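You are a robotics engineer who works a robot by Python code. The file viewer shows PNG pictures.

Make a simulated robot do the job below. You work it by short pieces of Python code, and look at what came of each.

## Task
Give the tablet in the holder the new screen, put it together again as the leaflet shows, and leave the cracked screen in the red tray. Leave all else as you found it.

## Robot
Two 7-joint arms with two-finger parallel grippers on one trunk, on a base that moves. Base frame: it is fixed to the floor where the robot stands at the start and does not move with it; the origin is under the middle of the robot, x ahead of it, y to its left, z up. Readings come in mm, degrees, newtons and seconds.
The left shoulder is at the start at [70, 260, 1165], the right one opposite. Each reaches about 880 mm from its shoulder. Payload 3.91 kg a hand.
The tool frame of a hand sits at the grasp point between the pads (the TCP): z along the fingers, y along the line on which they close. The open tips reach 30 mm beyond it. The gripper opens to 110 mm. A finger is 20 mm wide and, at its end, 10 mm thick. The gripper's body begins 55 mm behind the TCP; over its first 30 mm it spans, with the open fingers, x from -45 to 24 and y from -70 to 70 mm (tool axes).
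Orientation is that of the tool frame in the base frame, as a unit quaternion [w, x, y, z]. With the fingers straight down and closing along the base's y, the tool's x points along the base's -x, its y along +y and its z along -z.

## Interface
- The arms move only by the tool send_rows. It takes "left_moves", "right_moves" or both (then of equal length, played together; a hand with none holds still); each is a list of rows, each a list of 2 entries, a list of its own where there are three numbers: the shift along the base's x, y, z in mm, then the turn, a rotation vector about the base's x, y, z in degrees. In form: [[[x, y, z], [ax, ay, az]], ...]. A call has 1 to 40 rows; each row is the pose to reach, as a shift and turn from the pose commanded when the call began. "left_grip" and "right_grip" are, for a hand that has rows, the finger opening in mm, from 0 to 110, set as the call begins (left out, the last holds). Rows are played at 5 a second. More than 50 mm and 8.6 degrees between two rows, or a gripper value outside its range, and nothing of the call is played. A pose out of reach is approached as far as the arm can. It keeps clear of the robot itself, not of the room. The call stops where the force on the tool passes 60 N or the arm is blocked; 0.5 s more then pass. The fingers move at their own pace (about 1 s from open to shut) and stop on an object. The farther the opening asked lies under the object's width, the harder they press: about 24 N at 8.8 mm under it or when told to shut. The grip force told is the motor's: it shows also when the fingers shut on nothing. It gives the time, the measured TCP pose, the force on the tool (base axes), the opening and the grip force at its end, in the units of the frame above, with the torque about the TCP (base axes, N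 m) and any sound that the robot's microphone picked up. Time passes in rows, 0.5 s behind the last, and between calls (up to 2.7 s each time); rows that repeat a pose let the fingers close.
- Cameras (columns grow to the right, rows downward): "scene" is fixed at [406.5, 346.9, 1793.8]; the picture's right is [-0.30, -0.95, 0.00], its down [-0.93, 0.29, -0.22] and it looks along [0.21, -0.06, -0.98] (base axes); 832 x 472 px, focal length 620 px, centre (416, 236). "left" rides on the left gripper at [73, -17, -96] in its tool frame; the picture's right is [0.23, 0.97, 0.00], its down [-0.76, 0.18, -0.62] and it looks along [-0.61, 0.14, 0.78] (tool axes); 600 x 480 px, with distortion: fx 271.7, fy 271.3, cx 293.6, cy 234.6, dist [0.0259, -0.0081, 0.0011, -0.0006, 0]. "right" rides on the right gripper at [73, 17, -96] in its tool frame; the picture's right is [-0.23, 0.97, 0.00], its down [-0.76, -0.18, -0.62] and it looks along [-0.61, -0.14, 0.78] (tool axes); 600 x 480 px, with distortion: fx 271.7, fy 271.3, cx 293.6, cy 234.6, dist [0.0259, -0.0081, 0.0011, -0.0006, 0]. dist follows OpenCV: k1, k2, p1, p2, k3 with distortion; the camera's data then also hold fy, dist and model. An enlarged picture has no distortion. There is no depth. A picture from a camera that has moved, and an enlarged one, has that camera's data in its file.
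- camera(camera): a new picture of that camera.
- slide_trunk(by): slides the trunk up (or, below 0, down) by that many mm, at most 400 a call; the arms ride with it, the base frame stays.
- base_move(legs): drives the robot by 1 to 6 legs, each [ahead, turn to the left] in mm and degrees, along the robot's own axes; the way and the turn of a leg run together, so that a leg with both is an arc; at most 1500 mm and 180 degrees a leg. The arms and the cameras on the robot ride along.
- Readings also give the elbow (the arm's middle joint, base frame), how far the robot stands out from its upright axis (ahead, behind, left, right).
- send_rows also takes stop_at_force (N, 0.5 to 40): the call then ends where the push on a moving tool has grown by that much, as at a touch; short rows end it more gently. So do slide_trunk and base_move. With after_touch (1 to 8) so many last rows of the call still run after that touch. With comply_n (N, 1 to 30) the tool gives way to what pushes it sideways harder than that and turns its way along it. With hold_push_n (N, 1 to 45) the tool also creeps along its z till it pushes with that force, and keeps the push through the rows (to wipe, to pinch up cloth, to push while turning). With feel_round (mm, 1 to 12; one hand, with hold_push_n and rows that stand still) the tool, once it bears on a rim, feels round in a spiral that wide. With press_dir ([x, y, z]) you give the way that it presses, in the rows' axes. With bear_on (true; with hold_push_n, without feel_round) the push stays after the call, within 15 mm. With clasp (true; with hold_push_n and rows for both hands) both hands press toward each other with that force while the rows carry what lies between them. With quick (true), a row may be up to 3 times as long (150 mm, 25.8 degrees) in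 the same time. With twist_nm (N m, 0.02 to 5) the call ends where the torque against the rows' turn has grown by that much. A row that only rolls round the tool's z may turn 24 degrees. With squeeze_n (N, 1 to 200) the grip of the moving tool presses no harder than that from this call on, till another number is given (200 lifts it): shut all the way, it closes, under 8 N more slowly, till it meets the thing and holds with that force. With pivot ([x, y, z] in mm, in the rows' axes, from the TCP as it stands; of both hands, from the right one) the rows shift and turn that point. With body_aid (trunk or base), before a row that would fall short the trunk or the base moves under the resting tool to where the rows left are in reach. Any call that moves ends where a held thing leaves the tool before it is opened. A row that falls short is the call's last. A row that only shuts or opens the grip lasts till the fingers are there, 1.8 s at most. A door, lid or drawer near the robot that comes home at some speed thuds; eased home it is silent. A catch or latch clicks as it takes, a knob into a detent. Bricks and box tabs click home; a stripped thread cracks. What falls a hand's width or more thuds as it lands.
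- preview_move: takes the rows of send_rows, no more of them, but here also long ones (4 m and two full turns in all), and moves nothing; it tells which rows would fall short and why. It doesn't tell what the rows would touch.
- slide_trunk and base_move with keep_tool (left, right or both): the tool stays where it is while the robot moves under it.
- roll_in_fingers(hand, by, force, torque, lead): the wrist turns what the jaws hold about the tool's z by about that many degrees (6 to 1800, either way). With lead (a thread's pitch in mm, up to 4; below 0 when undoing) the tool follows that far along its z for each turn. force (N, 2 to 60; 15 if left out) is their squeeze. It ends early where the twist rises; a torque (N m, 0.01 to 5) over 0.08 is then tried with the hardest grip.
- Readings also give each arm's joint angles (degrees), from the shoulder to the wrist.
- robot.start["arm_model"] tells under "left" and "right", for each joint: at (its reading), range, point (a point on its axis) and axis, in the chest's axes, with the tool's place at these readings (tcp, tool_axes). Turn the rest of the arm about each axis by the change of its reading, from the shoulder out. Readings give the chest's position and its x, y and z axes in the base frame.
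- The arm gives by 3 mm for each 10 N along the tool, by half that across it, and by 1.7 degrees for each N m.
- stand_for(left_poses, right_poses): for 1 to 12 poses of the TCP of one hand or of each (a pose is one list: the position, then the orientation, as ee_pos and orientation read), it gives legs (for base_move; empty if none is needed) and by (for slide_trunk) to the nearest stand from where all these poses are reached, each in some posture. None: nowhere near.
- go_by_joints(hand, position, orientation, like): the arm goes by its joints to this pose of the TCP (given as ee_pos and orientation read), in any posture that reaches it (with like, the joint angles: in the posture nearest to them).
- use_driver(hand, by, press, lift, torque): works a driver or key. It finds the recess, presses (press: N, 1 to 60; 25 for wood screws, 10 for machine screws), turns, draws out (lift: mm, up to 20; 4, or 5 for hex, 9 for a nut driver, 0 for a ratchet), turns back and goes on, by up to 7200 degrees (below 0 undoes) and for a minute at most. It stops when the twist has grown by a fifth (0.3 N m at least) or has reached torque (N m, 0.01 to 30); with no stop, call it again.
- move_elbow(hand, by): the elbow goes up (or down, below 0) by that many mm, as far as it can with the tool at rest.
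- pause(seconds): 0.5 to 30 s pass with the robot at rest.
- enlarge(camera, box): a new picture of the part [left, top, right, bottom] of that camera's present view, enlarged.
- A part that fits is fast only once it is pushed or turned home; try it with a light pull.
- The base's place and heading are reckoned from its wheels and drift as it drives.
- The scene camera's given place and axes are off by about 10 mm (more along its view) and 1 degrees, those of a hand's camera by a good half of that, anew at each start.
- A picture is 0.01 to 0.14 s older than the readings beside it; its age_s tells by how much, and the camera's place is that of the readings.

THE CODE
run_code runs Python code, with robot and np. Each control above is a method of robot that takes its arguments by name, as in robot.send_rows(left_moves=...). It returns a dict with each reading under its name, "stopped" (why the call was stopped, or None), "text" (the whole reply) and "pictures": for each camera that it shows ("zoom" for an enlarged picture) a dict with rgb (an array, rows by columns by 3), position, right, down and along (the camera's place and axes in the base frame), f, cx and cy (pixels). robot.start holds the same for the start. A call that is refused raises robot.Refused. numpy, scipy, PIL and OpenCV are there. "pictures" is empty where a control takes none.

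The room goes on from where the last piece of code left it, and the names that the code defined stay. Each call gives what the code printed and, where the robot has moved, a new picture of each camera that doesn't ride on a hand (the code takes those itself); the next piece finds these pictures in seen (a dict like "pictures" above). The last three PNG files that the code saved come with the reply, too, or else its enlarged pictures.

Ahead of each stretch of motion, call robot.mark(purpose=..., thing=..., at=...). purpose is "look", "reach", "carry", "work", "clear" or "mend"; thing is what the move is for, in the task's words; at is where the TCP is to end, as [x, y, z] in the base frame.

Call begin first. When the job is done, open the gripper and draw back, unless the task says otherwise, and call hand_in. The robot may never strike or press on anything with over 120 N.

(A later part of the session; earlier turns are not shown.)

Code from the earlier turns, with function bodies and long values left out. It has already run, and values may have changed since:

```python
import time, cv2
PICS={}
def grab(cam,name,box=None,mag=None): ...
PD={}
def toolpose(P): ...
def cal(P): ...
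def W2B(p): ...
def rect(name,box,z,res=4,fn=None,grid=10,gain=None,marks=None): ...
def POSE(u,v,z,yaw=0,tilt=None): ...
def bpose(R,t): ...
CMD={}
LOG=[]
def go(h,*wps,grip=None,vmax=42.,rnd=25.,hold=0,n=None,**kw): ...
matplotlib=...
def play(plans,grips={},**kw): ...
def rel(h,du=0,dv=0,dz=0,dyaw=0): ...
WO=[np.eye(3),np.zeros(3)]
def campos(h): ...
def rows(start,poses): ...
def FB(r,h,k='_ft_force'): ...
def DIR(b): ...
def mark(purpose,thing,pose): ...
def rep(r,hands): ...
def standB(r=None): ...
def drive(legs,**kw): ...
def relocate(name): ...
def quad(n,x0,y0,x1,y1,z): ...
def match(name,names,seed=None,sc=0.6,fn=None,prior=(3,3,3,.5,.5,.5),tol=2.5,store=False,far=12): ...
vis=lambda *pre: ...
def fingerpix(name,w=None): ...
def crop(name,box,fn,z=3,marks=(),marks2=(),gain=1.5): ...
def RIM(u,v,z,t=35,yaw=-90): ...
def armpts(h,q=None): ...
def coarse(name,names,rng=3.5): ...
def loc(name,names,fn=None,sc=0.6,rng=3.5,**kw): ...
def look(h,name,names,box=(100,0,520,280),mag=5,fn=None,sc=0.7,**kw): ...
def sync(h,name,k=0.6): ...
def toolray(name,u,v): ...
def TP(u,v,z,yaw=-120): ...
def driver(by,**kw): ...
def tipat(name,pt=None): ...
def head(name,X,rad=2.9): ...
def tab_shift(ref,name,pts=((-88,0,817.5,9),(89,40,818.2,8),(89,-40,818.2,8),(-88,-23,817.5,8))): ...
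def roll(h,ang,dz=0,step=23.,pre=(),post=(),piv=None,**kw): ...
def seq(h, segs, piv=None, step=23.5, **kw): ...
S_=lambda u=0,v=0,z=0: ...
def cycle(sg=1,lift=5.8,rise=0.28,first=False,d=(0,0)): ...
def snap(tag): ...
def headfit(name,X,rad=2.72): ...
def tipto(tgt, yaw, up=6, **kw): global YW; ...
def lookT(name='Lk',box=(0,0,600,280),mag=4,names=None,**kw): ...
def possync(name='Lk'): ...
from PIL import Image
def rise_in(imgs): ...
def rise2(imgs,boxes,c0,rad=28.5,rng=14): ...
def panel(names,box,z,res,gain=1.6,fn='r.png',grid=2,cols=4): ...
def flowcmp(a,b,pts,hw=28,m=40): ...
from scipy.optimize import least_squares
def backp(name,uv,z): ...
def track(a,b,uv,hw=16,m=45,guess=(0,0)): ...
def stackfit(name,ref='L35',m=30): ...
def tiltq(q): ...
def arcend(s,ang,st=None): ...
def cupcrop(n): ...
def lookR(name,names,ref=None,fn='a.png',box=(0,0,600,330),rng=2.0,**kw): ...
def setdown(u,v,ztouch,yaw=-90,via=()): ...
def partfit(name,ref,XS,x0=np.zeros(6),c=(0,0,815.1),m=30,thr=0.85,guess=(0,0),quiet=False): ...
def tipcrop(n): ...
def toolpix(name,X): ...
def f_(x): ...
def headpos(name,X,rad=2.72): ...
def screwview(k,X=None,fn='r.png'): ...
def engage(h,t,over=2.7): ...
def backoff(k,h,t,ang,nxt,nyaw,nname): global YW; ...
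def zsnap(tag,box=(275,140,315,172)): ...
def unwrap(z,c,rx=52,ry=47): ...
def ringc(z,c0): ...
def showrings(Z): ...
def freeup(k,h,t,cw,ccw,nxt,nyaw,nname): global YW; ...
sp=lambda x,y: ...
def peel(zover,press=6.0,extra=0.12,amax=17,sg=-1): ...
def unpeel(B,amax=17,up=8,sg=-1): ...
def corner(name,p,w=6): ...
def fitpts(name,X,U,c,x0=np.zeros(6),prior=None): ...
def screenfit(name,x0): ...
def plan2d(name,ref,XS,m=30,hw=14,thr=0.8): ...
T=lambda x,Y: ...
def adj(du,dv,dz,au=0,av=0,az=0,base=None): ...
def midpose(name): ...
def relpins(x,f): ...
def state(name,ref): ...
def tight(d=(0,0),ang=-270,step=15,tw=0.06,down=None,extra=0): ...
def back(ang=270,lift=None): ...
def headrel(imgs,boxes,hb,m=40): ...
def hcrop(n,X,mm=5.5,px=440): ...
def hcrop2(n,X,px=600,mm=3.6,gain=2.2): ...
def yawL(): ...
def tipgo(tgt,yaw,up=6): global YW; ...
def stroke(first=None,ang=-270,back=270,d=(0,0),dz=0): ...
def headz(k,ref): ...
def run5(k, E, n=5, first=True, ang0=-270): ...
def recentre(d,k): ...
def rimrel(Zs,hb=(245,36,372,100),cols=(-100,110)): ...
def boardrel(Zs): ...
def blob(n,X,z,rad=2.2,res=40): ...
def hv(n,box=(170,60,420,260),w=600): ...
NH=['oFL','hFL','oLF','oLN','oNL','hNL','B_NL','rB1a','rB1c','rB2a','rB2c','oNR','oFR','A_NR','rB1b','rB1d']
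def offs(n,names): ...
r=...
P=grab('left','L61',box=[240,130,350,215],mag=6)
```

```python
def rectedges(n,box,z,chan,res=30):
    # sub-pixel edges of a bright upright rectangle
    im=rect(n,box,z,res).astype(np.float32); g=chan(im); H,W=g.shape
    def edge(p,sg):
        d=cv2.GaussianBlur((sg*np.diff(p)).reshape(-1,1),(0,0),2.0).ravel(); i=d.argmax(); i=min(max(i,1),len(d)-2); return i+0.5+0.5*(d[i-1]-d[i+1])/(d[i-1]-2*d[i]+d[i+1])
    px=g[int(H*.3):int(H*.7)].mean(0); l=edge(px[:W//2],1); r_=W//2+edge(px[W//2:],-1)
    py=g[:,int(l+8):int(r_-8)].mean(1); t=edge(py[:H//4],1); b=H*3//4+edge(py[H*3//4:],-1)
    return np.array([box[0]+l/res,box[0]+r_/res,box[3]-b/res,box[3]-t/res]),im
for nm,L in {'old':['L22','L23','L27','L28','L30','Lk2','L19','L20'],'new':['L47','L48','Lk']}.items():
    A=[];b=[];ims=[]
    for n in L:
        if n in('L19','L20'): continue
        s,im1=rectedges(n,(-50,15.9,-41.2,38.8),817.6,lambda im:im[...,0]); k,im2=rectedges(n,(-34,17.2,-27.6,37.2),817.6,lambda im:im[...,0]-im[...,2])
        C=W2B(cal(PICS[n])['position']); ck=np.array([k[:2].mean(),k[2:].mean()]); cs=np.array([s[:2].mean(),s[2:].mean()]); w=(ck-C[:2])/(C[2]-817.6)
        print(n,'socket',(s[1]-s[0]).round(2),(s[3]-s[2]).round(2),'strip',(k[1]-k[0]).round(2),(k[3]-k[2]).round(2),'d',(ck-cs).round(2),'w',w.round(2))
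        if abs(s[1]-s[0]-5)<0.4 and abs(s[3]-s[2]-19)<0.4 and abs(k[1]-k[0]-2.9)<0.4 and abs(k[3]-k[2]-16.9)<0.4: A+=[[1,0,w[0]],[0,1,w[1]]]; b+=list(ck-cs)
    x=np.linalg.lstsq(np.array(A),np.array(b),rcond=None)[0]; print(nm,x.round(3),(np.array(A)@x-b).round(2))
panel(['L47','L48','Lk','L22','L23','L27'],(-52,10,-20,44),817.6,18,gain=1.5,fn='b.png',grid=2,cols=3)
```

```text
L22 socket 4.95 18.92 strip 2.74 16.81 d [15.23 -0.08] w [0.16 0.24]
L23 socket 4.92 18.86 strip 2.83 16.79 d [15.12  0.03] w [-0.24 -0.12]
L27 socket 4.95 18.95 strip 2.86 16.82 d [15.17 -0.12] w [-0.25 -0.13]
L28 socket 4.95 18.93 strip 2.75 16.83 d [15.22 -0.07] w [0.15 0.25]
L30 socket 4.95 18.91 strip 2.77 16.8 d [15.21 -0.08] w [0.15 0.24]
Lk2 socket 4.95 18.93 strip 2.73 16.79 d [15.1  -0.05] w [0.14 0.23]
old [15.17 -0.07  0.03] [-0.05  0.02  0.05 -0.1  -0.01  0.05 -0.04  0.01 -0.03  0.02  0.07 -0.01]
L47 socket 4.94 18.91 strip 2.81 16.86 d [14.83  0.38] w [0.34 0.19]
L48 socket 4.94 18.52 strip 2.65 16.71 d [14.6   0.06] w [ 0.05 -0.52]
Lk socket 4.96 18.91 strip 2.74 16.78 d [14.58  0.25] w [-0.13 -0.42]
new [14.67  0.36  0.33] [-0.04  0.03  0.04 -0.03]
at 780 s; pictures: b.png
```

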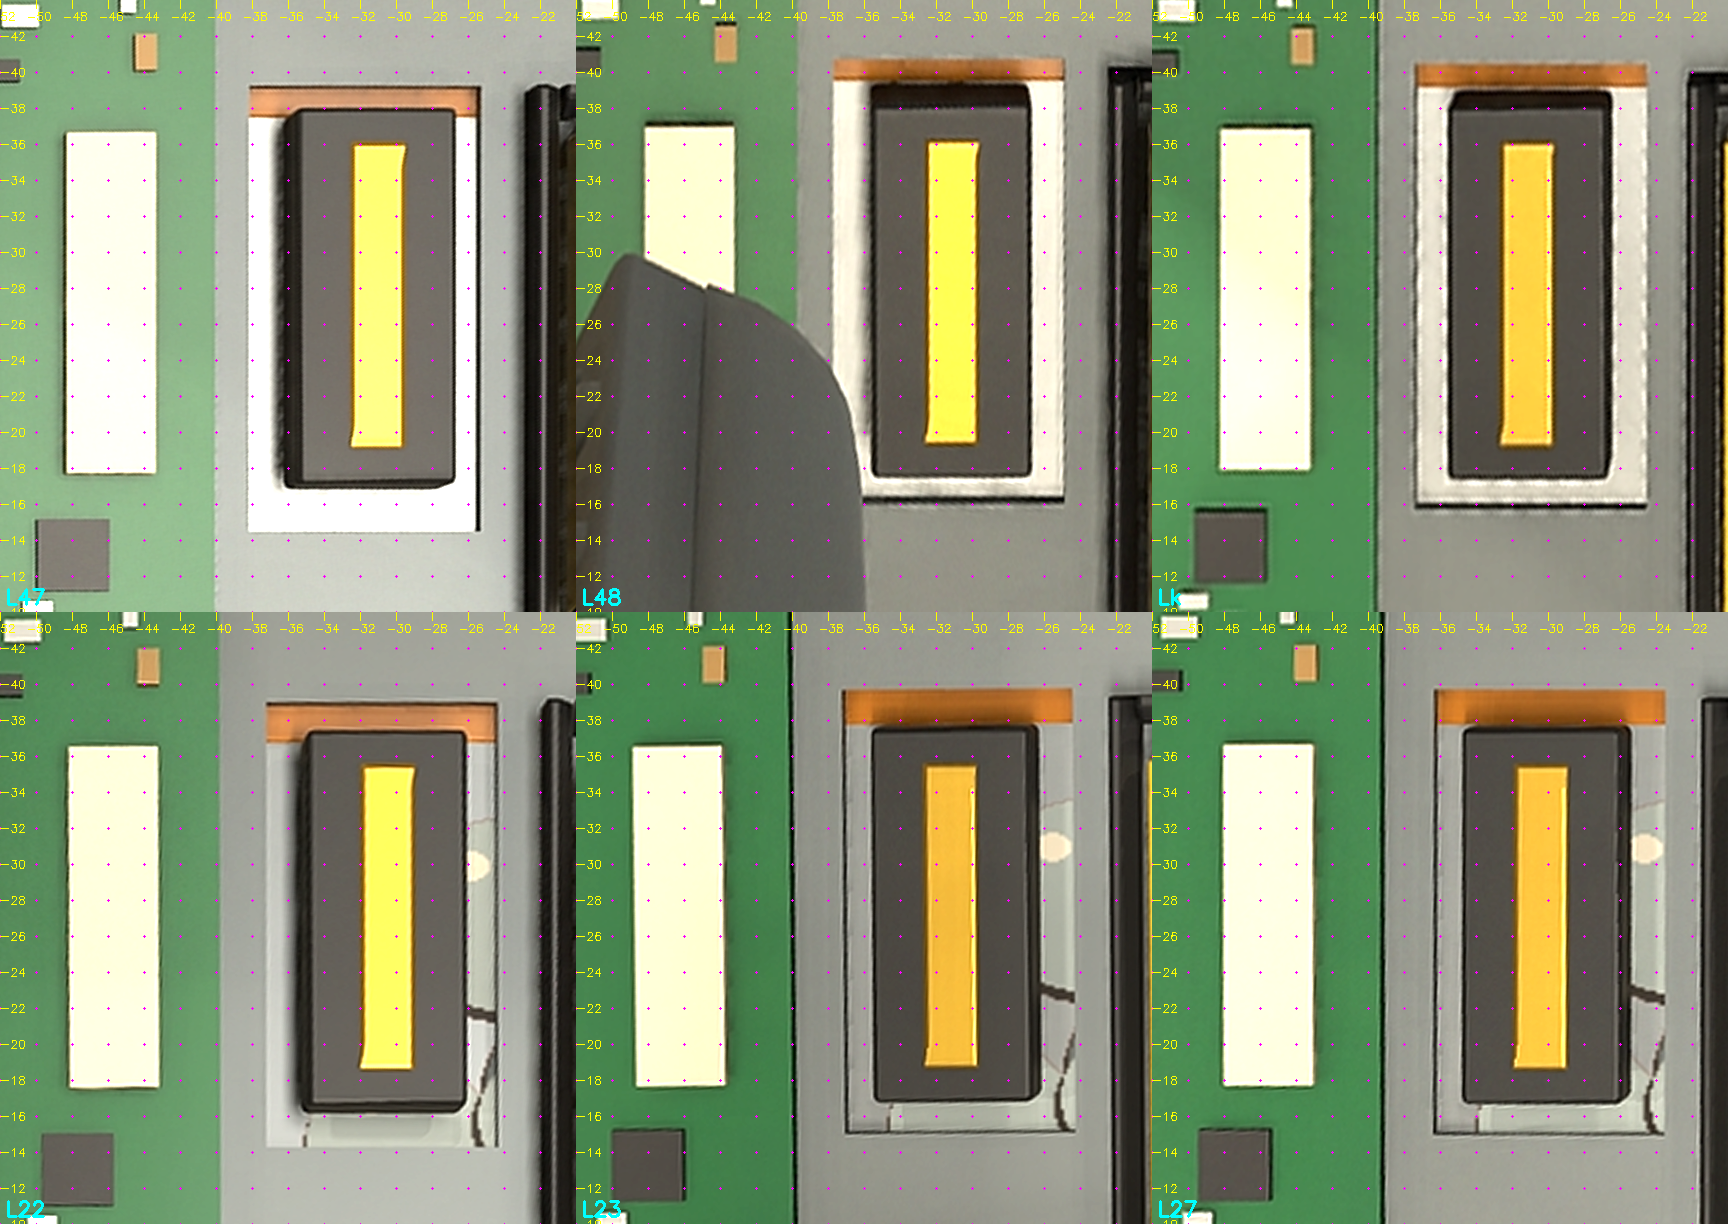

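```python
import matplotlib; matplotlib.use('Agg'); import matplotlib.pyplot as plt
fig,ax=plt.subplots(2,1,figsize=(18,13))
PR={}
for j,L in enumerate((['L21','L22','L28','L23','L27'],['L47','L48','Lk','R53'])):
    for i,n in enumerate(L):
        im=rect(n,(-52,30.5,-18,34.5),817.6,30).astype(float); p=im.mean(0); PR[n]=p; x=-52+np.arange(len(p))/30
        C=W2B(cal(PICS[n])['position']); ax[j].plot(x,p.mean(1)+i*120,label='%s wu %.2f'%(n,(-35-C[0])/(C[2]-817.6)))
    ax[j].legend(); ax[j].set_xticks(np.arange(-52,-17,1)); ax[j].grid()
plt.tight_layout(); plt.savefig('a.png',dpi=100); plt.close()
```

```text
Traceback (most recent call last):
  File "code284", line 1, in <module>
    import matplotlib; matplotlib.use('Agg'); import matplotlib.pyplot as plt
    ^^^^^^^^^^^^^^^^^
ModuleNotFoundError: No module named 'matplotlib'
at 780 s; pictures: none, as the robot has not moved
```

```python
rowsI=[];PR={}
for n in ['L22','L28','L23','L27','L47','L48','Lk','R53']:
    im=rect(n,(-52,31.8,-18,34.5),817.6,50).astype(float); p=im.mean(0); PR[n]=p
    C=W2B(cal(PICS[n])['position']); s=np.repeat((255*(p/255)**0.7)[None],110,0).astype(np.uint8).copy()
    cv2.putText(s,'%s wu %.2f'%(n,(-35-C[0])/(C[2]-817.6)),(5,60),0,0.7,(255,255,0),2)
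    for a in range(-51,-18): cv2.line(s,((a+52)*50,0),((a+52)*50,10),(255,0,0),1); cv2.putText(s,str(a),((a+52)*50-14,24),0,0.4,(255,0,0),1)
    rowsI.append(s)
    g=cv2.GaussianBlur(p.mean(1).reshape(-1,1),(0,0),2.5).ravel(); d=np.diff(g); pk=[i for i in range(2,len(d)-2) if abs(d[i])>0.45 and abs(d[i])>=abs(d[i-1]) and abs(d[i])>abs(d[i+1])]
    print(n,[(round(-52+(i+.5)/50,2),int(round(d[i]*10))) for i in pk])
Image.fromarray(np.vstack(rowsI)).save('a.png')
```

```text
L22 [(-48.45, -38), (-48.21, 150), (-47.97, -30), (-43.49, 25), (-43.25, -136), (-43.01, 27), (-39.83, 27), (-37.47, -5), (-37.23, 30), (-36.97, -8), (-35.61, -37), (-35.25, 12), (-35.03, -13), (-34.71, 33), (-34.39, -6), (-32.03, -11), (-31.73, 107), (-31.47, -24), (-29.45, 25), (-29.21, -111), (-28.93, 16), (-26.57, 11), (-26.33, -61), (-26.09, 126), (-25.83, -22), (-25.07, -10), (-24.79, 8), (-24.57, -83), (-24.33, 75), (-24.09, -15), (-22.63, -15), (-22.01, -44), (-21.73, 6), (-21.33, 52), (-21.03, -55), (-20.79, 6), (-20.23, 10), (-19.73, -13), (-19.47, 19), (-19.03, -12), (-18.75, 108), (-18.41, -8)]
L28 [(-48.43, -35), (-48.19, 154), (-47.97, -25), (-43.49, 24), (-43.25, -144), (-43.01, 24), (-39.81, 31), (-37.23, 30), (-37.01, -5), (-35.91, -22), (-35.61, -32), (-35.21, 5), (-35.01, -13), (-34.69, 34), (-34.43, -6), (-32.03, -7), (-31.73, 115), (-31.51, -31), (-31.33, 6), (-29.47, 19), (-29.21, -122), (-28.97, 19), (-26.59, 8), (-26.35, -57), (-26.09, 133), (-25.85, -30), (-25.65, 6), (-25.01, -12), (-24.79, 9), (-24.55, -80), (-24.31, 85), (-24.11, -21), (-22.65, -16), (-22.01, -39), (-21.73, 8), (-21.35, 52), (-21.05, -59), (-20.77, 9), (-20.21, 9), (-19.73, -11), (-19.47, 16), (-19.09, -11), (-18.75, 104), (-18.41, -9)]
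L23 [(-49.09, -22), (-48.83, 135), (-48.55, -23), (-44.13, 26), (-43.91, -137), (-40.39, 14), (-40.17, -70), (-39.93, 101), (-39.69, -12), (-37.43, 15), (-37.21, -96), (-37.01, 98), (-36.79, -12), (-36.61, 8), (-35.85, 17), (-35.61, -109), (-35.41, 43), (-35.19, -5), (-32.51, 82), (-32.31, -17), (-30.25, -11), (-30.07, 84), (-29.87, -153), (-29.63, 15), (-27.23, 11), (-27.03, -44), (-26.83, 8), (-26.71, 8), (-26.49, -19), (-26.27, 109), (-26.03, -21), (-25.87, 8), (-24.83, 8), (-24.39, -25), (-24.17, 5), (-22.63, 20), (-22.41, -112), (-22.17, 57), (-21.85, -31), (-20.81, -19), (-20.55, 59), (-20.37, -8), (-20.17, 72), (-19.95, -11)]
L27 [(-48.31, -26), (-48.07, 142), (-47.79, -21), (-43.51, -7), (-43.35, 40), (-43.11, -148), (-42.87, 14), (-39.57, 19), (-39.37, -78), (-39.09, 108), (-38.89, -17), (-36.59, 15), (-36.37, -95), (-36.15, 107), (-35.97, -19), (-35.81, 7), (-34.99, 18), (-34.79, -118), (-34.57, 44), (-34.35, -6), (-31.67, 79), (-31.45, -23), (-29.45, -11), (-29.25, 72), (-29.03, -142), (-28.79, 24), (-26.39, 11), (-26.17, -39), (-25.91, 8), (-25.63, -24), (-25.39, 107), (-25.15, -18), (-24.99, 7), (-23.95, 9), (-23.53, -25), (-23.29, 5), (-21.75, 26), (-21.53, -118), (-21.29, 52), (-20.97, -31), (-19.91, -20), (-19.65, 58), (-19.31, 65), (-19.07, -9)]
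L47 [(-48.85, -9), (-48.53, -77), (-48.33, 195), (-48.11, -23), (-43.59, 16), (-43.37, -126), (-43.15, 20), (-40.07, 25), (-38.41, -17), (-38.19, 106), (-37.95, -17), (-36.83, -50), (-36.29, -24), (-36.07, 6), (-35.83, 8), (-35.65, -8), (-35.25, 45), (-35.01, -5), (-32.55, -12), (-32.29, 136), (-32.07, -15), (-29.97, 18), (-29.75, -139), (-29.53, 14), (-27.09, 11), (-26.89, -84), (-26.69, 237), (-26.47, -34), (-25.93, -22), (-25.79, 15), (-25.57, -188), (-25.33, 134), (-25.09, -18), (-23.27, -24), (-22.89, -55), (-22.65, 10), (-21.93, 57), (-21.59, -65), (-21.37, 9), (-21.05, 8), (-20.87, -6), (-20.63, 7), (-19.59, -6), (-19.29, 89), (-18.95, -8)]
L48 [(-48.45, -15), (-48.17, 110), (-47.93, -17), (-43.49, 14), (-43.25, -119), (-43.01, 24), (-39.73, 19), (-37.99, -9), (-37.73, 73), (-37.49, -12), (-37.31, 7), (-36.21, -26), (-35.69, -50), (-35.35, 38), (-35.07, -5), (-32.63, -31), (-32.39, 145), (-32.17, -30), (-30.09, 23), (-29.85, -133), (-29.61, 26), (-27.21, 8), (-26.97, -61), (-26.69, 164), (-26.45, -21), (-25.35, -13), (-25.17, 9), (-24.95, -80), (-24.75, 21), (-24.59, -5), (-23.01, -12), (-22.51, -47), (-22.05, 53), (-21.75, -60), (-20.45, -9), (-20.25, 36), (-20.07, -11), (-19.83, 96)]
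Lk [(-48.51, -25), (-48.21, 122), (-47.93, -29), (-47.69, 5), (-43.53, 25), (-43.25, -118), (-42.95, 19), (-39.91, 13), (-39.69, -45), (-39.43, 66), (-39.19, -14), (-38.97, 5), (-37.73, 12), (-37.51, -51), (-37.27, 98), (-37.01, -16), (-36.79, 7), (-36.33, -5), (-36.07, -7), (-35.87, 26), (-35.61, -140), (-35.35, 53), (-35.09, -9), (-32.71, -22), (-32.45, 104), (-32.21, -23), (-30.27, -13), (-30.07, 62), (-29.83, -133), (-29.57, 20), (-27.21, 15), (-26.97, -45), (-26.69, -13), (-26.45, 143), (-26.19, -27), (-24.79, 14), (-24.55, -66), (-24.29, 11), (-22.99, -5), (-22.73, -9), (-22.55, 16), (-22.33, -98), (-22.09, 66), (-21.79, -47), (-21.55, 8), (-20.91, -16), (-20.71, 57), (-20.49, -66), (-20.19, 120), (-19.93, -20)]
R53 [(-44.21, 46), (-44.09, 46), (-43.81, 49), (-43.59, -115), (-43.37, 5), (-40.13, 22), (-38.77, 5), (-38.05, 43), (-37.63, 5), (-37.17, -12), (-36.45, -23), (-36.23, -28), (-35.65, -33), (-35.35, 17), (-32.69, 30), (-32.41, 61), (-32.19, -9), (-29.85, -56), (-29.67, -27), (-27.01, -26), (-26.77, 94), (-25.67, -13), (-25.37, -51), (-25.17, 23), (-24.31, -5), (-23.19, -14), (-22.85, -17), (-22.53, -9), (-22.31, 27), (-21.93, -35), (-21.21, 27), (-20.75, 49), (-20.31, -8)]
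at 780 s; pictures: a.png
```

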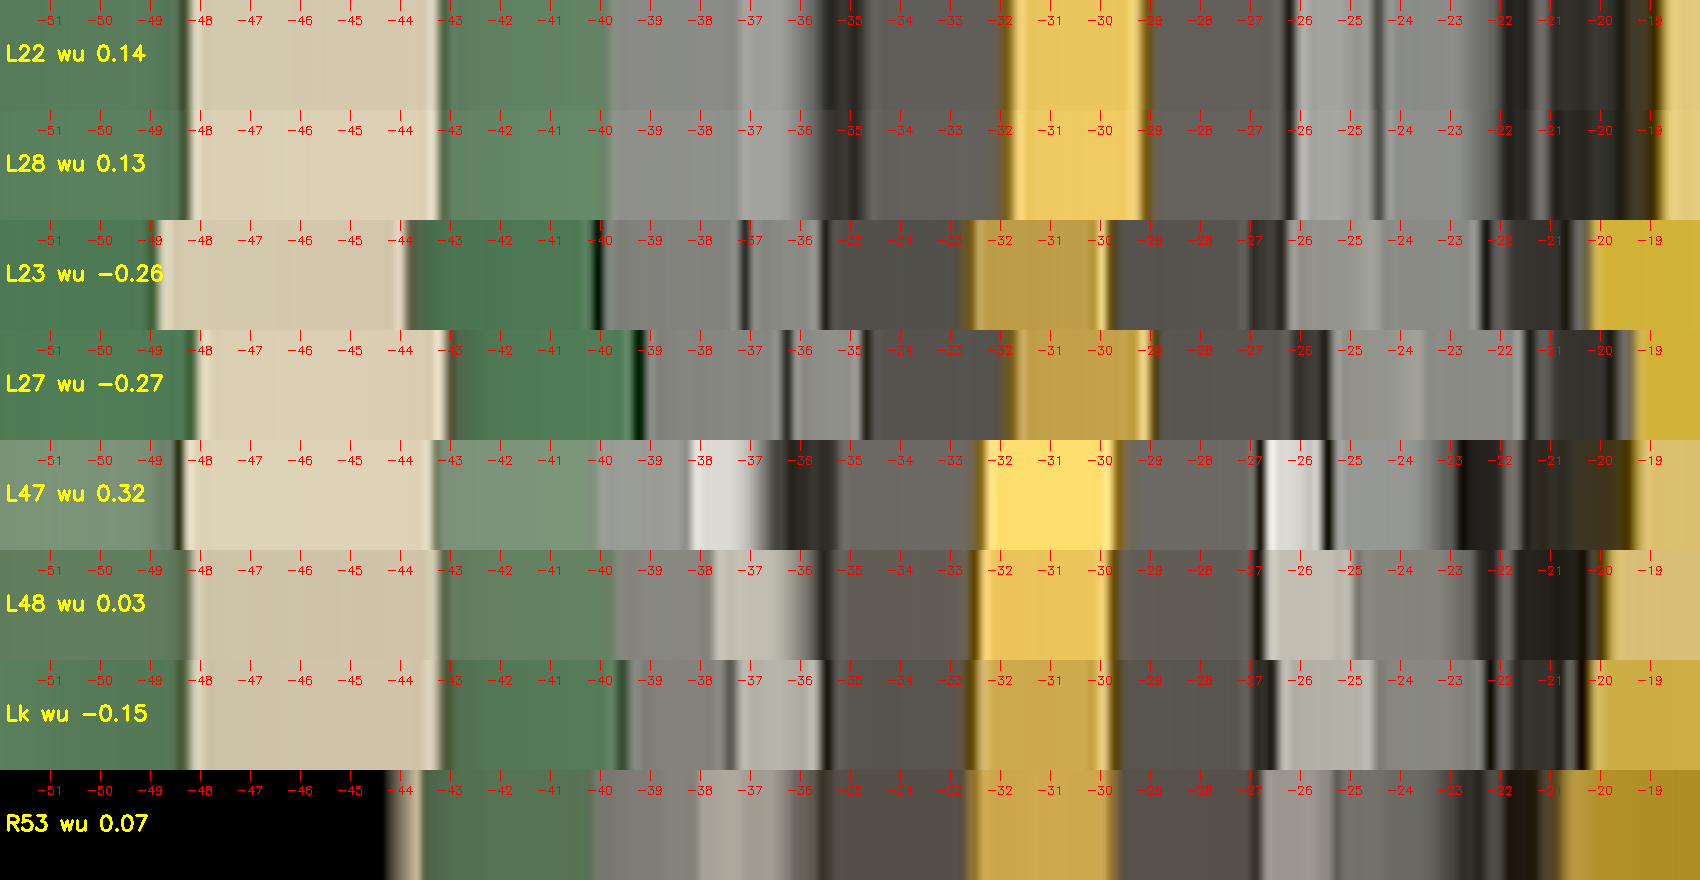

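```python
def edge1(p,sg,sig=2.0):
    d=cv2.GaussianBlur((sg*np.diff(p)).reshape(-1,1),(0,0),sig).ravel(); i=d.argmax(); i=min(max(i,1),len(d)-2); return i+0.5+0.5*(d[i-1]-d[i+1])/(d[i-1]-2*d[i]+d[i+1])
def plugedges(n,z=819.6,res=40,off=(0,0),us=((-48.5,-44),(-44,-40),(-33,-28.5))):
    ou,ov=off; ch=lambda im:(im[...,0].astype(np.float32)-im[...,2])
    out=[]
    for a,b in us:
        p=ch(rect(n,(a+ou,15.5+ov,b+ou,18.5+ov),z,res)).mean(1); near=18.5+ov-edge1(p,-1)/res
        p=ch(rect(n,(a+ou,36.2+ov,b+ou,37.6+ov),z,res)).mean(1); far=37.6+ov-edge1(p,1)/res
        out.append((round(near,2),round(far,2),round(far-near,2)))
    p=ch(rect(n,(-51+ou,20+ov,-47.5+ou,34+ov),z,res)).mean(0); l=-51+ou+edge1(p,1)/res
    p=ch(rect(n,(-29+ou,20+ov,-25.5+ou,34+ov),z,res)).mean(0); r_=-29+ou+edge1(p,-1)/res
    C=W2B(cal(PICS[n])['position']); print(n,out,'left',round(l,2),'right',round(r_,2),'len',round(r_-l,2),'w',((np.array([-38,27])-C[:2])/(C[2]-z)).round(2))
for n in ['L14','L13','L8','L9','L11','L7','S6','S7','L57','L59']:
    try: plugedges(n)
    except Exception as e: print(n,e)
plugedges('L51',801.6,off=(-185.3,33.3)); plugedges('L52',801.6,off=(-185.3,33.3))
panel(['L14','L57','L7','S6'],(-54,12,-22,42),819.6,26,gain=1.7,fn='b.png',grid=2,cols=2)
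```

```text
L14 [(np.float64(17.11), np.float64(37.13), np.float64(20.02)), (np.float64(17.12), np.float64(37.14), np.float64(20.02)), (np.float64(17.15), np.float64(37.14), np.float64(19.99))] left -49.46 right -27.18 len 22.28 w [0.54 0.11]
code286:2: RuntimeWarning: invalid value encountered in scalar divide
  d=cv2.GaussianBlur((sg*np.diff(p)).reshape(-1,1),(0,0),sig).ravel(); i=d.argmax(); i=min(max(i,1),len(d)-2); return i+0.5+0.5*(d[i-1]-d[i+1])/(d[i-1]-2*d[i]+d[i+1])
L13 [(np.float32(nan), np.float32(nan), np.float32(nan)), (np.float32(nan), np.float32(nan), np.float32(nan)), (np.float32(nan), np.float32(nan), np.float32(nan))] left nan right nan len nan w [ 2.72 -0.56]
L8 [(np.float64(17.05), np.float64(37.12), np.float64(20.07)), (np.float64(16.98), np.float64(37.13), np.float64(20.15)), (np.float64(17.93), np.float64(37.19), np.float64(19.26))] left -49.21 right -27.04 len 22.16 w [0.53 0.4 ]
L9 [(np.float64(17.01), np.float64(37.09), np.float64(20.08)), (np.float64(16.95), np.float64(37.1), np.float64(20.15)), (np.float64(17.06), np.float64(37.13), np.float64(20.07))] left -49.3 right -27.16 len 22.14 w [0.53 0.42]
L11 [(np.float64(17.03), np.float64(37.12), np.float64(20.09)), (np.float64(17.02), np.float64(37.14), np.float64(20.12)), (np.float64(17.16), np.float64(37.24), np.float64(20.08))] left -49.34 right -27.18 len 22.16 w [0.49 0.4 ]
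L7 [(np.float64(17.02), np.float64(37.08), np.float64(20.05)), (np.float64(16.98), np.float64(37.09), np.float64(20.1)), (np.float64(18.07), np.float64(37.17), np.float64(19.1))] left -49.22 right -27.08 len 22.14 w [0.5  0.38]
S6 [(np.float64(17.08), np.float64(37.15), np.float64(20.07)), (np.float64(17.02), np.float64(37.28), np.float64(20.26)), (np.float64(16.98), np.float64(37.22), np.float64(20.23))] left -49.2 right -27.03 len 22.18 w [0.22 0.25]
S7 [(np.float64(16.87), np.float64(37.14), np.float64(20.27)), (np.float64(17.01), np.float64(37.28), np.float64(20.27)), (np.float64(16.98), np.float64(37.23), np.float64(20.24))] left -49.46 right -27.05 len 22.41 w [0.22 0.25]
L57 [(np.float64(17.05), np.float64(37.05), np.float64(20.01)), (np.float64(17.03), np.float64(37.07), np.float64(20.04)), (np.float64(17.05), np.float64(37.09), np.float64(20.04))] left -49.55 right -27.13 len 22.43 w [0.53 0.12]
L59 [(np.float64(17.0), np.float64(37.02), np.float64(20.03)), (np.float64(17.56), np.float64(37.32), np.float64(19.76)), (np.float64(17.47), np.float64(37.28), np.float64(19.81))] left -49.55 right -27.25 len 22.3 w [0.52 0.12]
L51 [(np.float64(50.24), np.float64(70.39), np.float64(20.14)), (np.float64(50.27), np.float64(70.42), np.float64(20.14)), (np.float64(50.33), np.float64(70.5), np.float64(20.16))] left -234.84 right -212.56 len 22.29 w [ 1.88 -0.13]
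L52 [(np.float64(50.22), np.float64(70.34), np.float64(20.12)), (np.float64(50.24), np.float64(70.38), np.float64(20.14)), (np.float64(50.3), np.float64(70.47), np.float64(20.16))] left -234.84 right -212.51 len 22.33 w [ 2.   -0.12]
at 780 s; pictures: b.png
```

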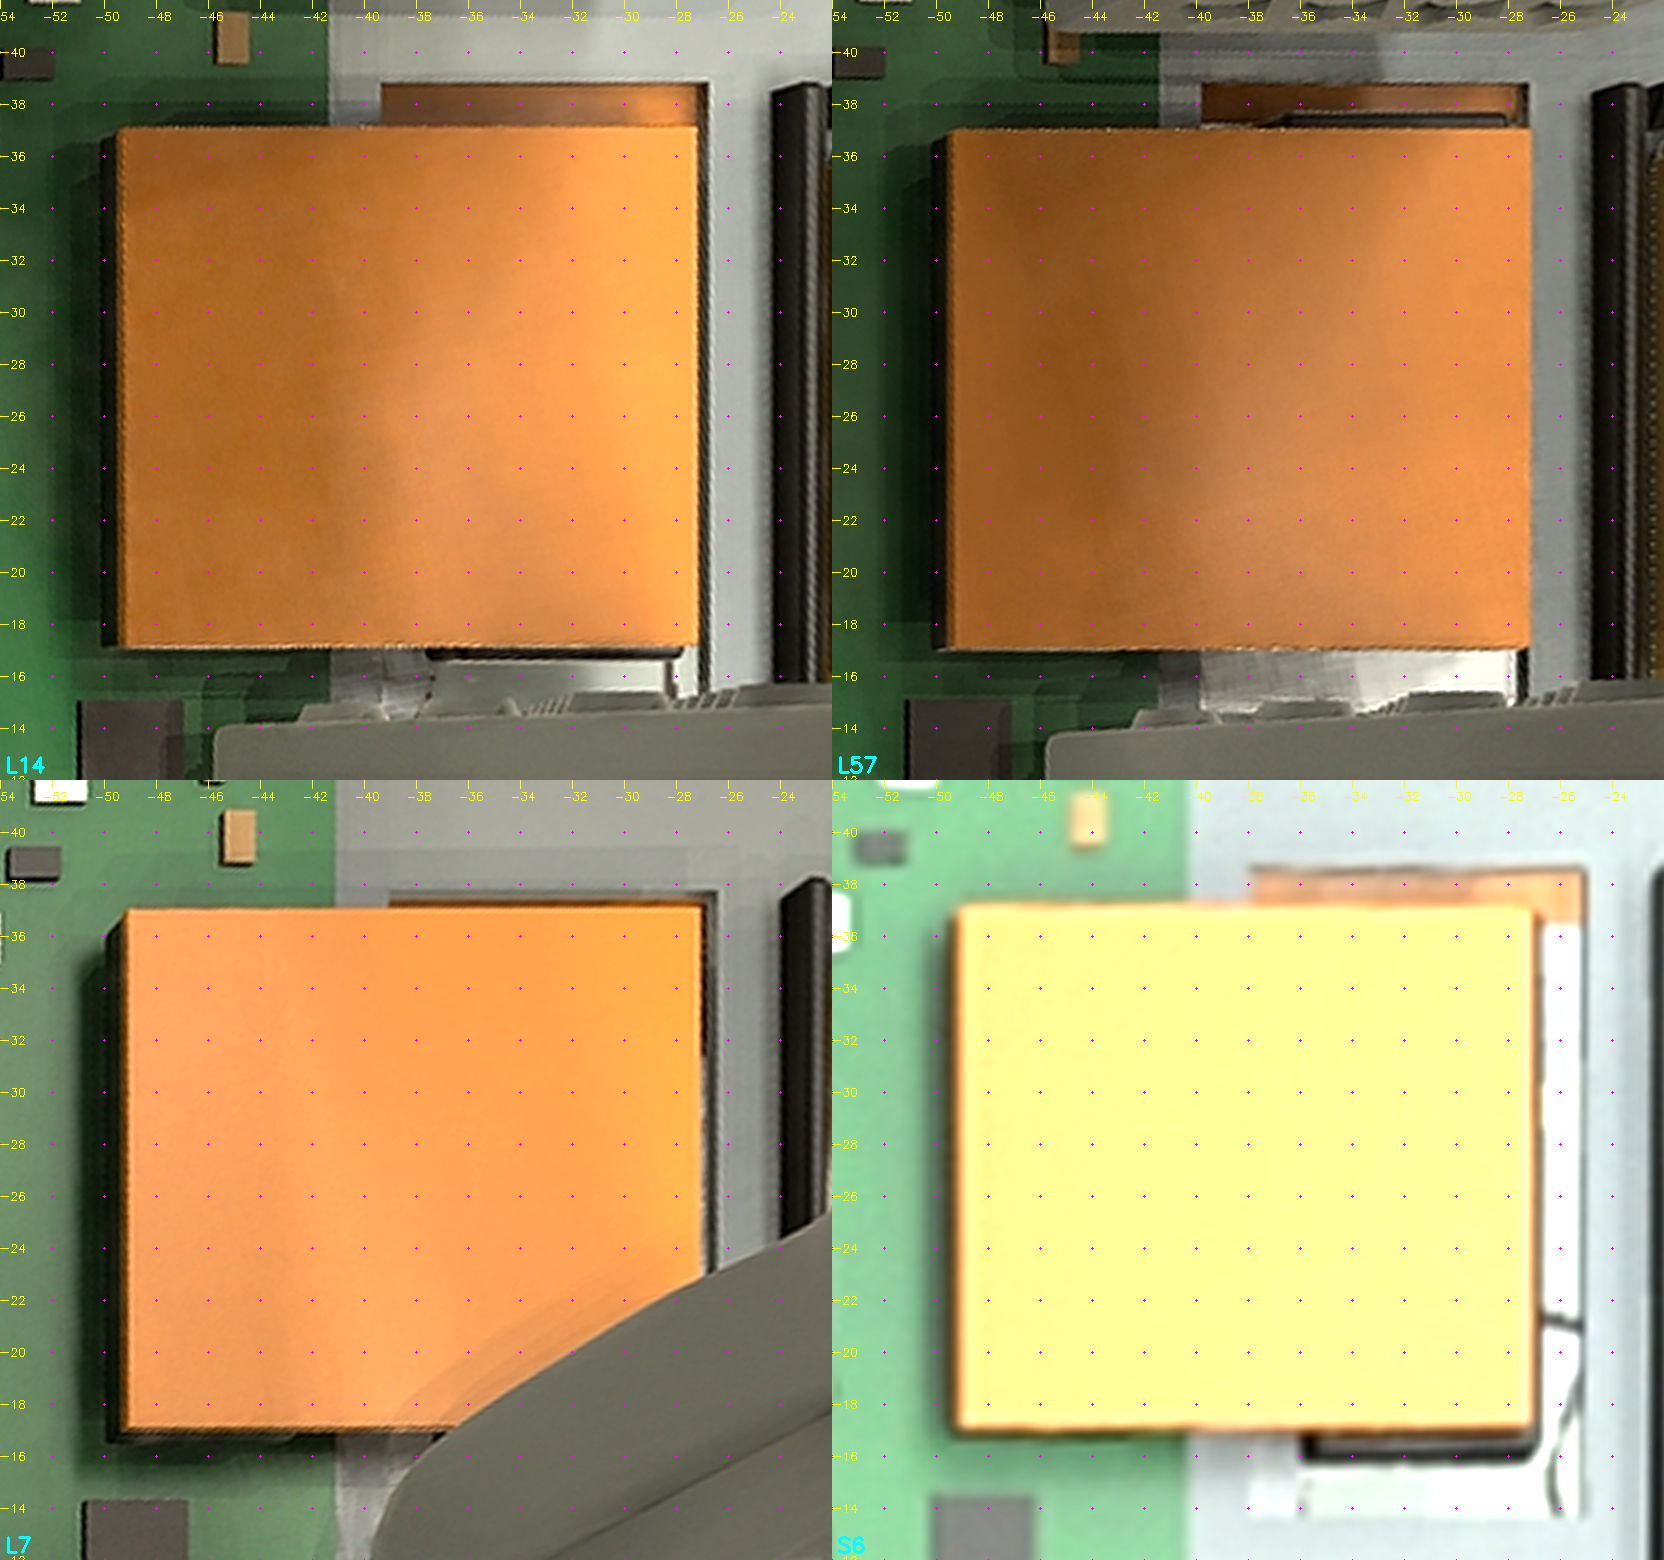

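```python
ims=[]
for n in ['L14','L15','L56','L57','L58','L59']:
    im=rect(n,(-56,14,-44,40),819.6,24); im=(255*(im/255.)**0.6).astype(np.uint8).copy()
    for a in range(-55,-44): cv2.line(im,((a+56)*24,0),((a+56)*24,8),(255,255,0),1)
    cv2.putText(im,n,(5,30),0,0.7,(0,255,255),2); ims.append(im)
    p=rect(n,(-56,21,-46,33),819.6,40).astype(np.float32).mean(0); g=cv2.GaussianBlur((p[:,0]).reshape(-1,1),(0,0),2.0).ravel(); d=np.diff(g)
    print(n,[(float(round(-56+(i+.5)/40,2)),int(round(d[i]*10))) for i in range(180,len(d)-2) if abs(d[i])>0.4 and abs(d[i])>=abs(d[i-1]) and abs(d[i])>abs(d[i+1])])
    p=rect(n,(-59,31,-55,40),818,40).astype(np.float32).mean(0); print('   chip edge',round(-59+edge1(p[:,0],-1)/40,2))
Image.fromarray(np.hstack(ims)).save('a.png')
```

```text
L14 [(-51.29, -10), (-50.34, 4), (-50.16, -16), (-49.96, 7), (-49.51, 63), (-49.24, 55)]
   chip edge -56.29
L15 [(-50.71, -10), (-50.51, 5), (-50.36, 4), (-50.04, 55), (-49.76, 41)]
   chip edge -56.33
L56 [(-50.41, -10), (-50.24, 6), (-49.74, 60), (-49.44, 43)]
   chip edge -56.39
L57 [(-51.36, -8), (-50.21, -7), (-50.01, 6), (-49.61, 53), (-49.34, 43)]
   chip edge -56.37
L58 [(-51.46, -8), (-50.34, -9), (-50.14, 5), (-49.66, 58), (-49.29, -22), (-48.99, -7), (-48.84, -6), (-48.61, 30), (-48.41, -6)]
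   chip edge -56.39
L59 [(-50.86, -7), (-50.29, -10), (-50.06, 7), (-49.69, 43), (-49.39, 78), (-49.14, -10), (-46.99, -13), (-46.61, -9), (-46.11, -4)]
   chip edge -56.38
at 780 s; pictures: a.png
```

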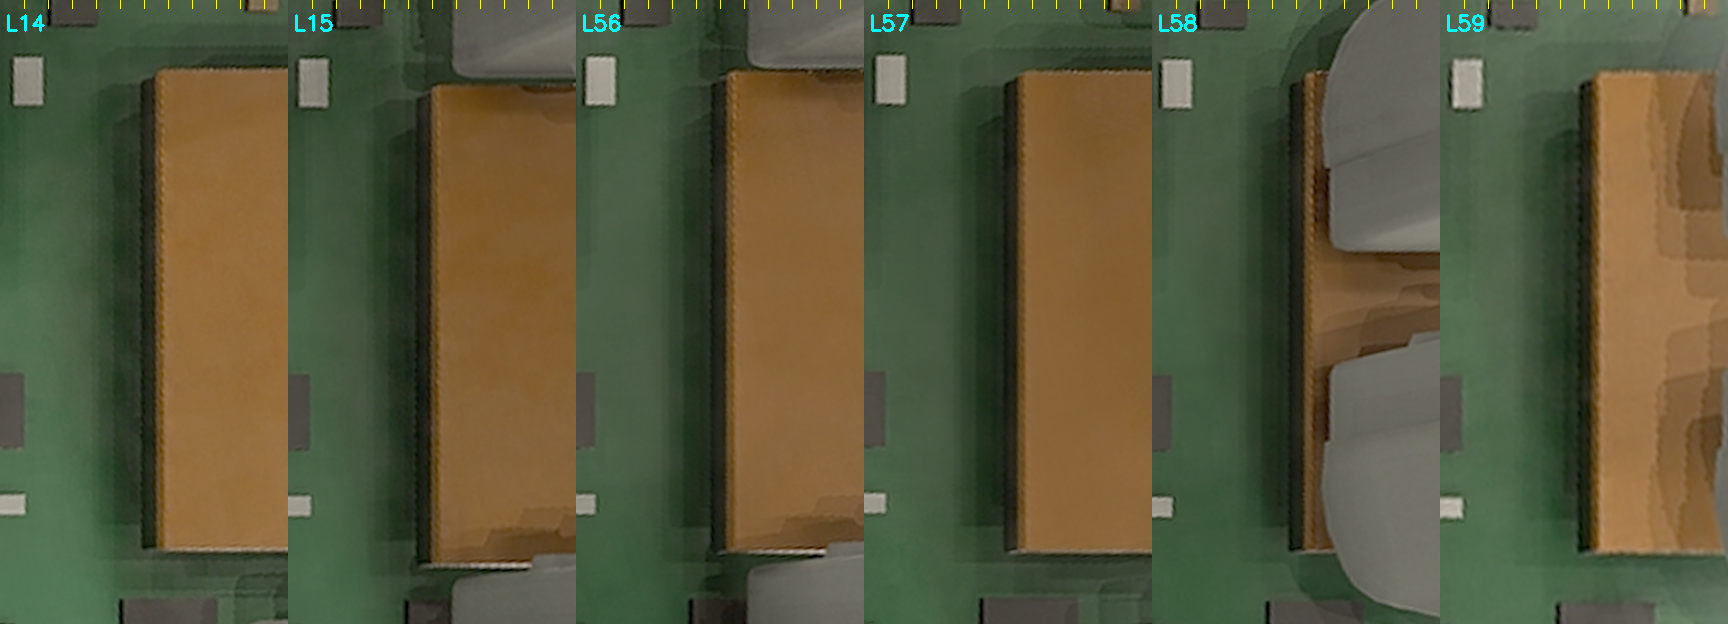

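```python
def pairtrack(ref,new,box,z,res=12,hw=16,N=150,mask=None,thr=0.9):
    A=rect(ref,box,z,res); B=rect(new,box,z,res); ga=cv2.cvtColor(A,cv2.COLOR_RGB2GRAY).astype(np.float32); gb=cv2.cvtColor(B,cv2.COLOR_RGB2GRAY).astype(np.float32)
    ga=np.sqrt(ga+4); gb=np.sqrt(gb+4)
    pts=cv2.goodFeaturesToTrack(cv2.GaussianBlur(ga,(0,0),1.2),N,0.04,14,blockSize=13); out=[]
    for x,y in pts.reshape(-1,2).astype(int):
        m=16
        if not(hw+m<x<ga.shape[1]-hw-m and hw+m<y<ga.shape[0]-hw-m): continue
        X=np.array([box[0]+x/res,box[3]-y/res])
        if mask and not mask(X): continue
        T=ga[y-hw:y+hw+1,x-hw:x+hw+1]; S=gb[y-hw-m:y+hw+m+1,x-hw-m:x+hw+m+1]; R=cv2.matchTemplate(S,T,cv2.TM_CCOEFF_NORMED); _,v,_,l=cv2.minMaxLoc(R)
        if v<thr: continue
        W=np.array([[1,0,l[0]],[0,1,l[1]]],np.float32)
        try: cc,W=cv2.findTransformECC(T,S,W,cv2.MOTION_TRANSLATION,(3,50,1e-5),None,3)
        except Exception: continue
        out.append([X[0],X[1],(W[0,2]-m)/res,-(W[1,2]-m)/res,cc])
    return np.array(out)
def groupfit(T,new,z,tilt=False):
    C=W2B(cal(PICS[new])['position']); w=(T[:,:2]-C[:2])/(C[2]-z); c=T[:,:2].mean(0); X=T[:,:2]-c
    def f(x):
        dz=x[2]+(x[4]*X[:,0]+x[5]*X[:,1] if tilt else 0); return (x[:2]+np.radians(x[3])*np.c_[-X[:,1],X[:,0]]+w*np.reshape(dz,(-1,1))-T[:,2:4]).ravel()
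    s=least_squares(f,np.zeros(6 if tilt else 4),loss='soft_l1',f_scale=0.03); sd=np.sqrt(np.diag(np.linalg.pinv(s.jac.T@s.jac)))*np.median(abs(s.fun))*1.5
    print('  n',len(T),'centre',c.round(0),'du dv dz yaw',s.x.round(3),'sd dz',sd[2].round(3),'res',np.median(abs(s.fun)).round(3)); return s.x
for ref,new in (('L14','L57'),('L16','L57'),('L14','L54'),('L15','L56')):
    print(ref,new)
    Tb=pairtrack(ref,new,(-80,-58,-40,58),816.8,mask=lambda X:-75<X[0]<-43 and abs(X[1])<50 and not(X[0]>-53 and 2<X[1]<52)); print(' board',end=''); groupfit(Tb,new,816.8)
    Tf=pairtrack(ref,new,(-106,-66,-72,66),815.5,mask=lambda X:-100<X[0]<-79 and abs(X[1])<57); print(' modules',end=''); groupfit(Tf,new,815.5)
    Th=pairtrack(ref,new,(-118,-78,-50,78),812,mask=lambda X:X[0]<-102.5 or abs(X[1])>63,thr=0.85); print(' holder',end=''); groupfit(Th,new,812)
```

```text
L14 L57
 board  n 88 centre [-58.  -3.] du dv dz yaw [-0.23  0.13 -0.06 -0.25] sd dz 0.005 res 0.007
 modules  n 44 centre [-89. -12.] du dv dz yaw [-0.67  0.17 -0.56  0.03] sd dz 0.096 res 0.049
 holder  n 2 centre [-76. -71.] du dv dz yaw [-2.09  2.58  5.88  2.33] sd dz 0.0 res 0.0
L16 L57
 board  n 85 centre [-58.  -4.] du dv dz yaw [-0.21  0.14 -0.02 -0.29] sd dz 0.006 res 0.008
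 modules  n 50 centre [-90. -16.] du dv dz yaw [-0.67  0.19 -0.52  0.01] sd dz 0.057 res 0.04
 holder  n 2 centre [-81. -52.] du dv dz yaw [ 0.67 -0.81 -1.79 -0.48] sd dz 0.0 res 0.0
L14 L54
 board  n 89 centre [-58.  -4.] du dv dz yaw [-0.23  0.11 -0.1  -0.27] sd dz 0.005 res 0.007
 modules  n 43 centre [-89. -12.] du dv dz yaw [-0.68  0.13 -0.54  0.02] sd dz 0.064 res 0.039
 holder  n 1 centre [-59. -68.] du dv dz yaw [-0.1   0.01 -0.04  0.  ] sd dz 0.0 res 0.0
L15 L56
 board  n 91 centre [-57.  -4.] du dv dz yaw [-0.23  0.11 -0.07 -0.28] sd dz 0.007 res 0.009
 modules  n 46 centre [-90. -15.] du dv dz yaw [-0.69  0.13 -0.5   0.02] sd dz 0.059 res 0.042
 holder  n 3 centre [-90. -44.] du dv dz yaw [ 0.12  1.15  0.86 -1.26] sd dz 0.34 res 0.044
at 780 s; pictures: none, as the robot has not moved
```

```python
def vshift(ref,new,u0,u1,v0,v1,z,res=40,m=40):
    a=np.sqrt(rect(ref,(u0,v0,u1,v1),z,res).astype(np.float32).mean((1,2))+4); b=np.sqrt(rect(new,(u0,v0-m/res,u1,v1+m/res),z,res).astype(np.float32).mean((1,2))+4)
    a=np.diff(cv2.GaussianBlur(a.reshape(-1,1),(0,0),2).ravel()); b=np.diff(cv2.GaussianBlur(b.reshape(-1,1),(0,0),2).ravel())
    R=cv2.matchTemplate(b.reshape(-1,1),a.reshape(-1,1),cv2.TM_CCOEFF_NORMED).ravel(); i=min(max(R.argmax(),1),len(R)-2); f=0.5*(R[i-1]-R[i+1])/(R[i-1]-2*R[i]+R[i+1])
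    return -(i+f-m)/res,R[i]
for ref,new in (('L14','L57'),('L16','L57'),('L14','L54'),('L16','L54')):
    H=W2B(cal(PICS[new])['position'])[2]
    for nm,a,b,z in (('stops',(-58,-50,-70,-66.5),(-58,-50,65,69),813),('rim',(-76,-64,-61.5,-57.5),(-76,-64,57.5,61.5),817.3),('rim2',(-54,-44,-61.5,-57.5),(-54,-44,57.5,61.5),817.3),('pocket',(-20,-14,-40.5,-37.3),(-20,-15,37.6,40.5),817.3),('yellow',(-18.5,-14,-37.5,-34.5),(-18.5,-15,34.5,37.2),819.1),('board',(-54.5,-48,-50,-42),(-54,-47.5,41,49),816.7)):
        s1,c1=vshift(ref,new,*a,z); s2,c2=vshift(ref,new,*b,z); L=(b[2]+b[3]-a[2]-a[3])/2
        print(ref,new,nm,round(s1,3),round(s2,3),round(float(c1),2),round(float(c2),2),'dz',round((s2-s1)/L*(H-z),2))
panel(['L14','L57'],(-80,-72,0,72),817.3,8,gain=1.6,fn='b.png',grid=10,cols=2)
```

```text
L14 L57 stops 0.005 -0.073 1.0 0.99 dz -0.08
L14 L57 rim 0.296 0.296 0.99 0.91 dz -0.0
L14 L57 rim2 0.25 0.23 0.95 0.91 dz -0.02
L14 L57 pocket 0.054 -0.012 0.96 0.51 dz -0.12
L14 L57 yellow 0.398 0.407 0.76 0.96 dz 0.02
L14 L57 board 0.131 0.085 0.97 0.97 dz -0.07
L16 L57 stops -0.006 -0.059 1.0 0.96 dz -0.06
L16 L57 rim 0.321 0.339 0.99 0.91 dz 0.02
L16 L57 rim2 0.267 0.226 0.94 0.9 dz -0.05
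L16 L57 pocket 0.027 -0.036 0.96 0.54 dz -0.11
L16 L57 yellow 0.371 0.388 0.76 0.96 dz 0.03
L16 L57 board 0.112 0.066 0.95 0.98 dz -0.07
L14 L54 stops 0.024 -0.076 1.0 0.99 dz -0.1
L14 L54 rim 0.29 0.267 0.98 0.91 dz -0.03
L14 L54 rim2 0.261 0.206 0.96 0.91 dz -0.06
L14 L54 pocket 0.063 -0.029 0.94 0.52 dz -0.16
L14 L54 yellow 0.417 0.382 0.71 0.96 dz -0.06
L14 L54 board 0.132 0.066 0.96 0.97 dz -0.1
L16 L54 stops 0.014 -0.062 0.99 0.96 dz -0.08
L16 L54 rim 0.315 0.31 0.98 0.91 dz -0.01
L16 L54 rim2 0.278 0.202 0.96 0.9 dz -0.09
L16 L54 pocket 0.036 -0.052 0.95 0.55 dz -0.15
L16 L54 yellow 0.389 0.364 0.71 0.96 dz -0.05
L16 L54 board 0.113 0.046 0.94 0.99 dz -0.1
at 780 s; pictures: b.png
```

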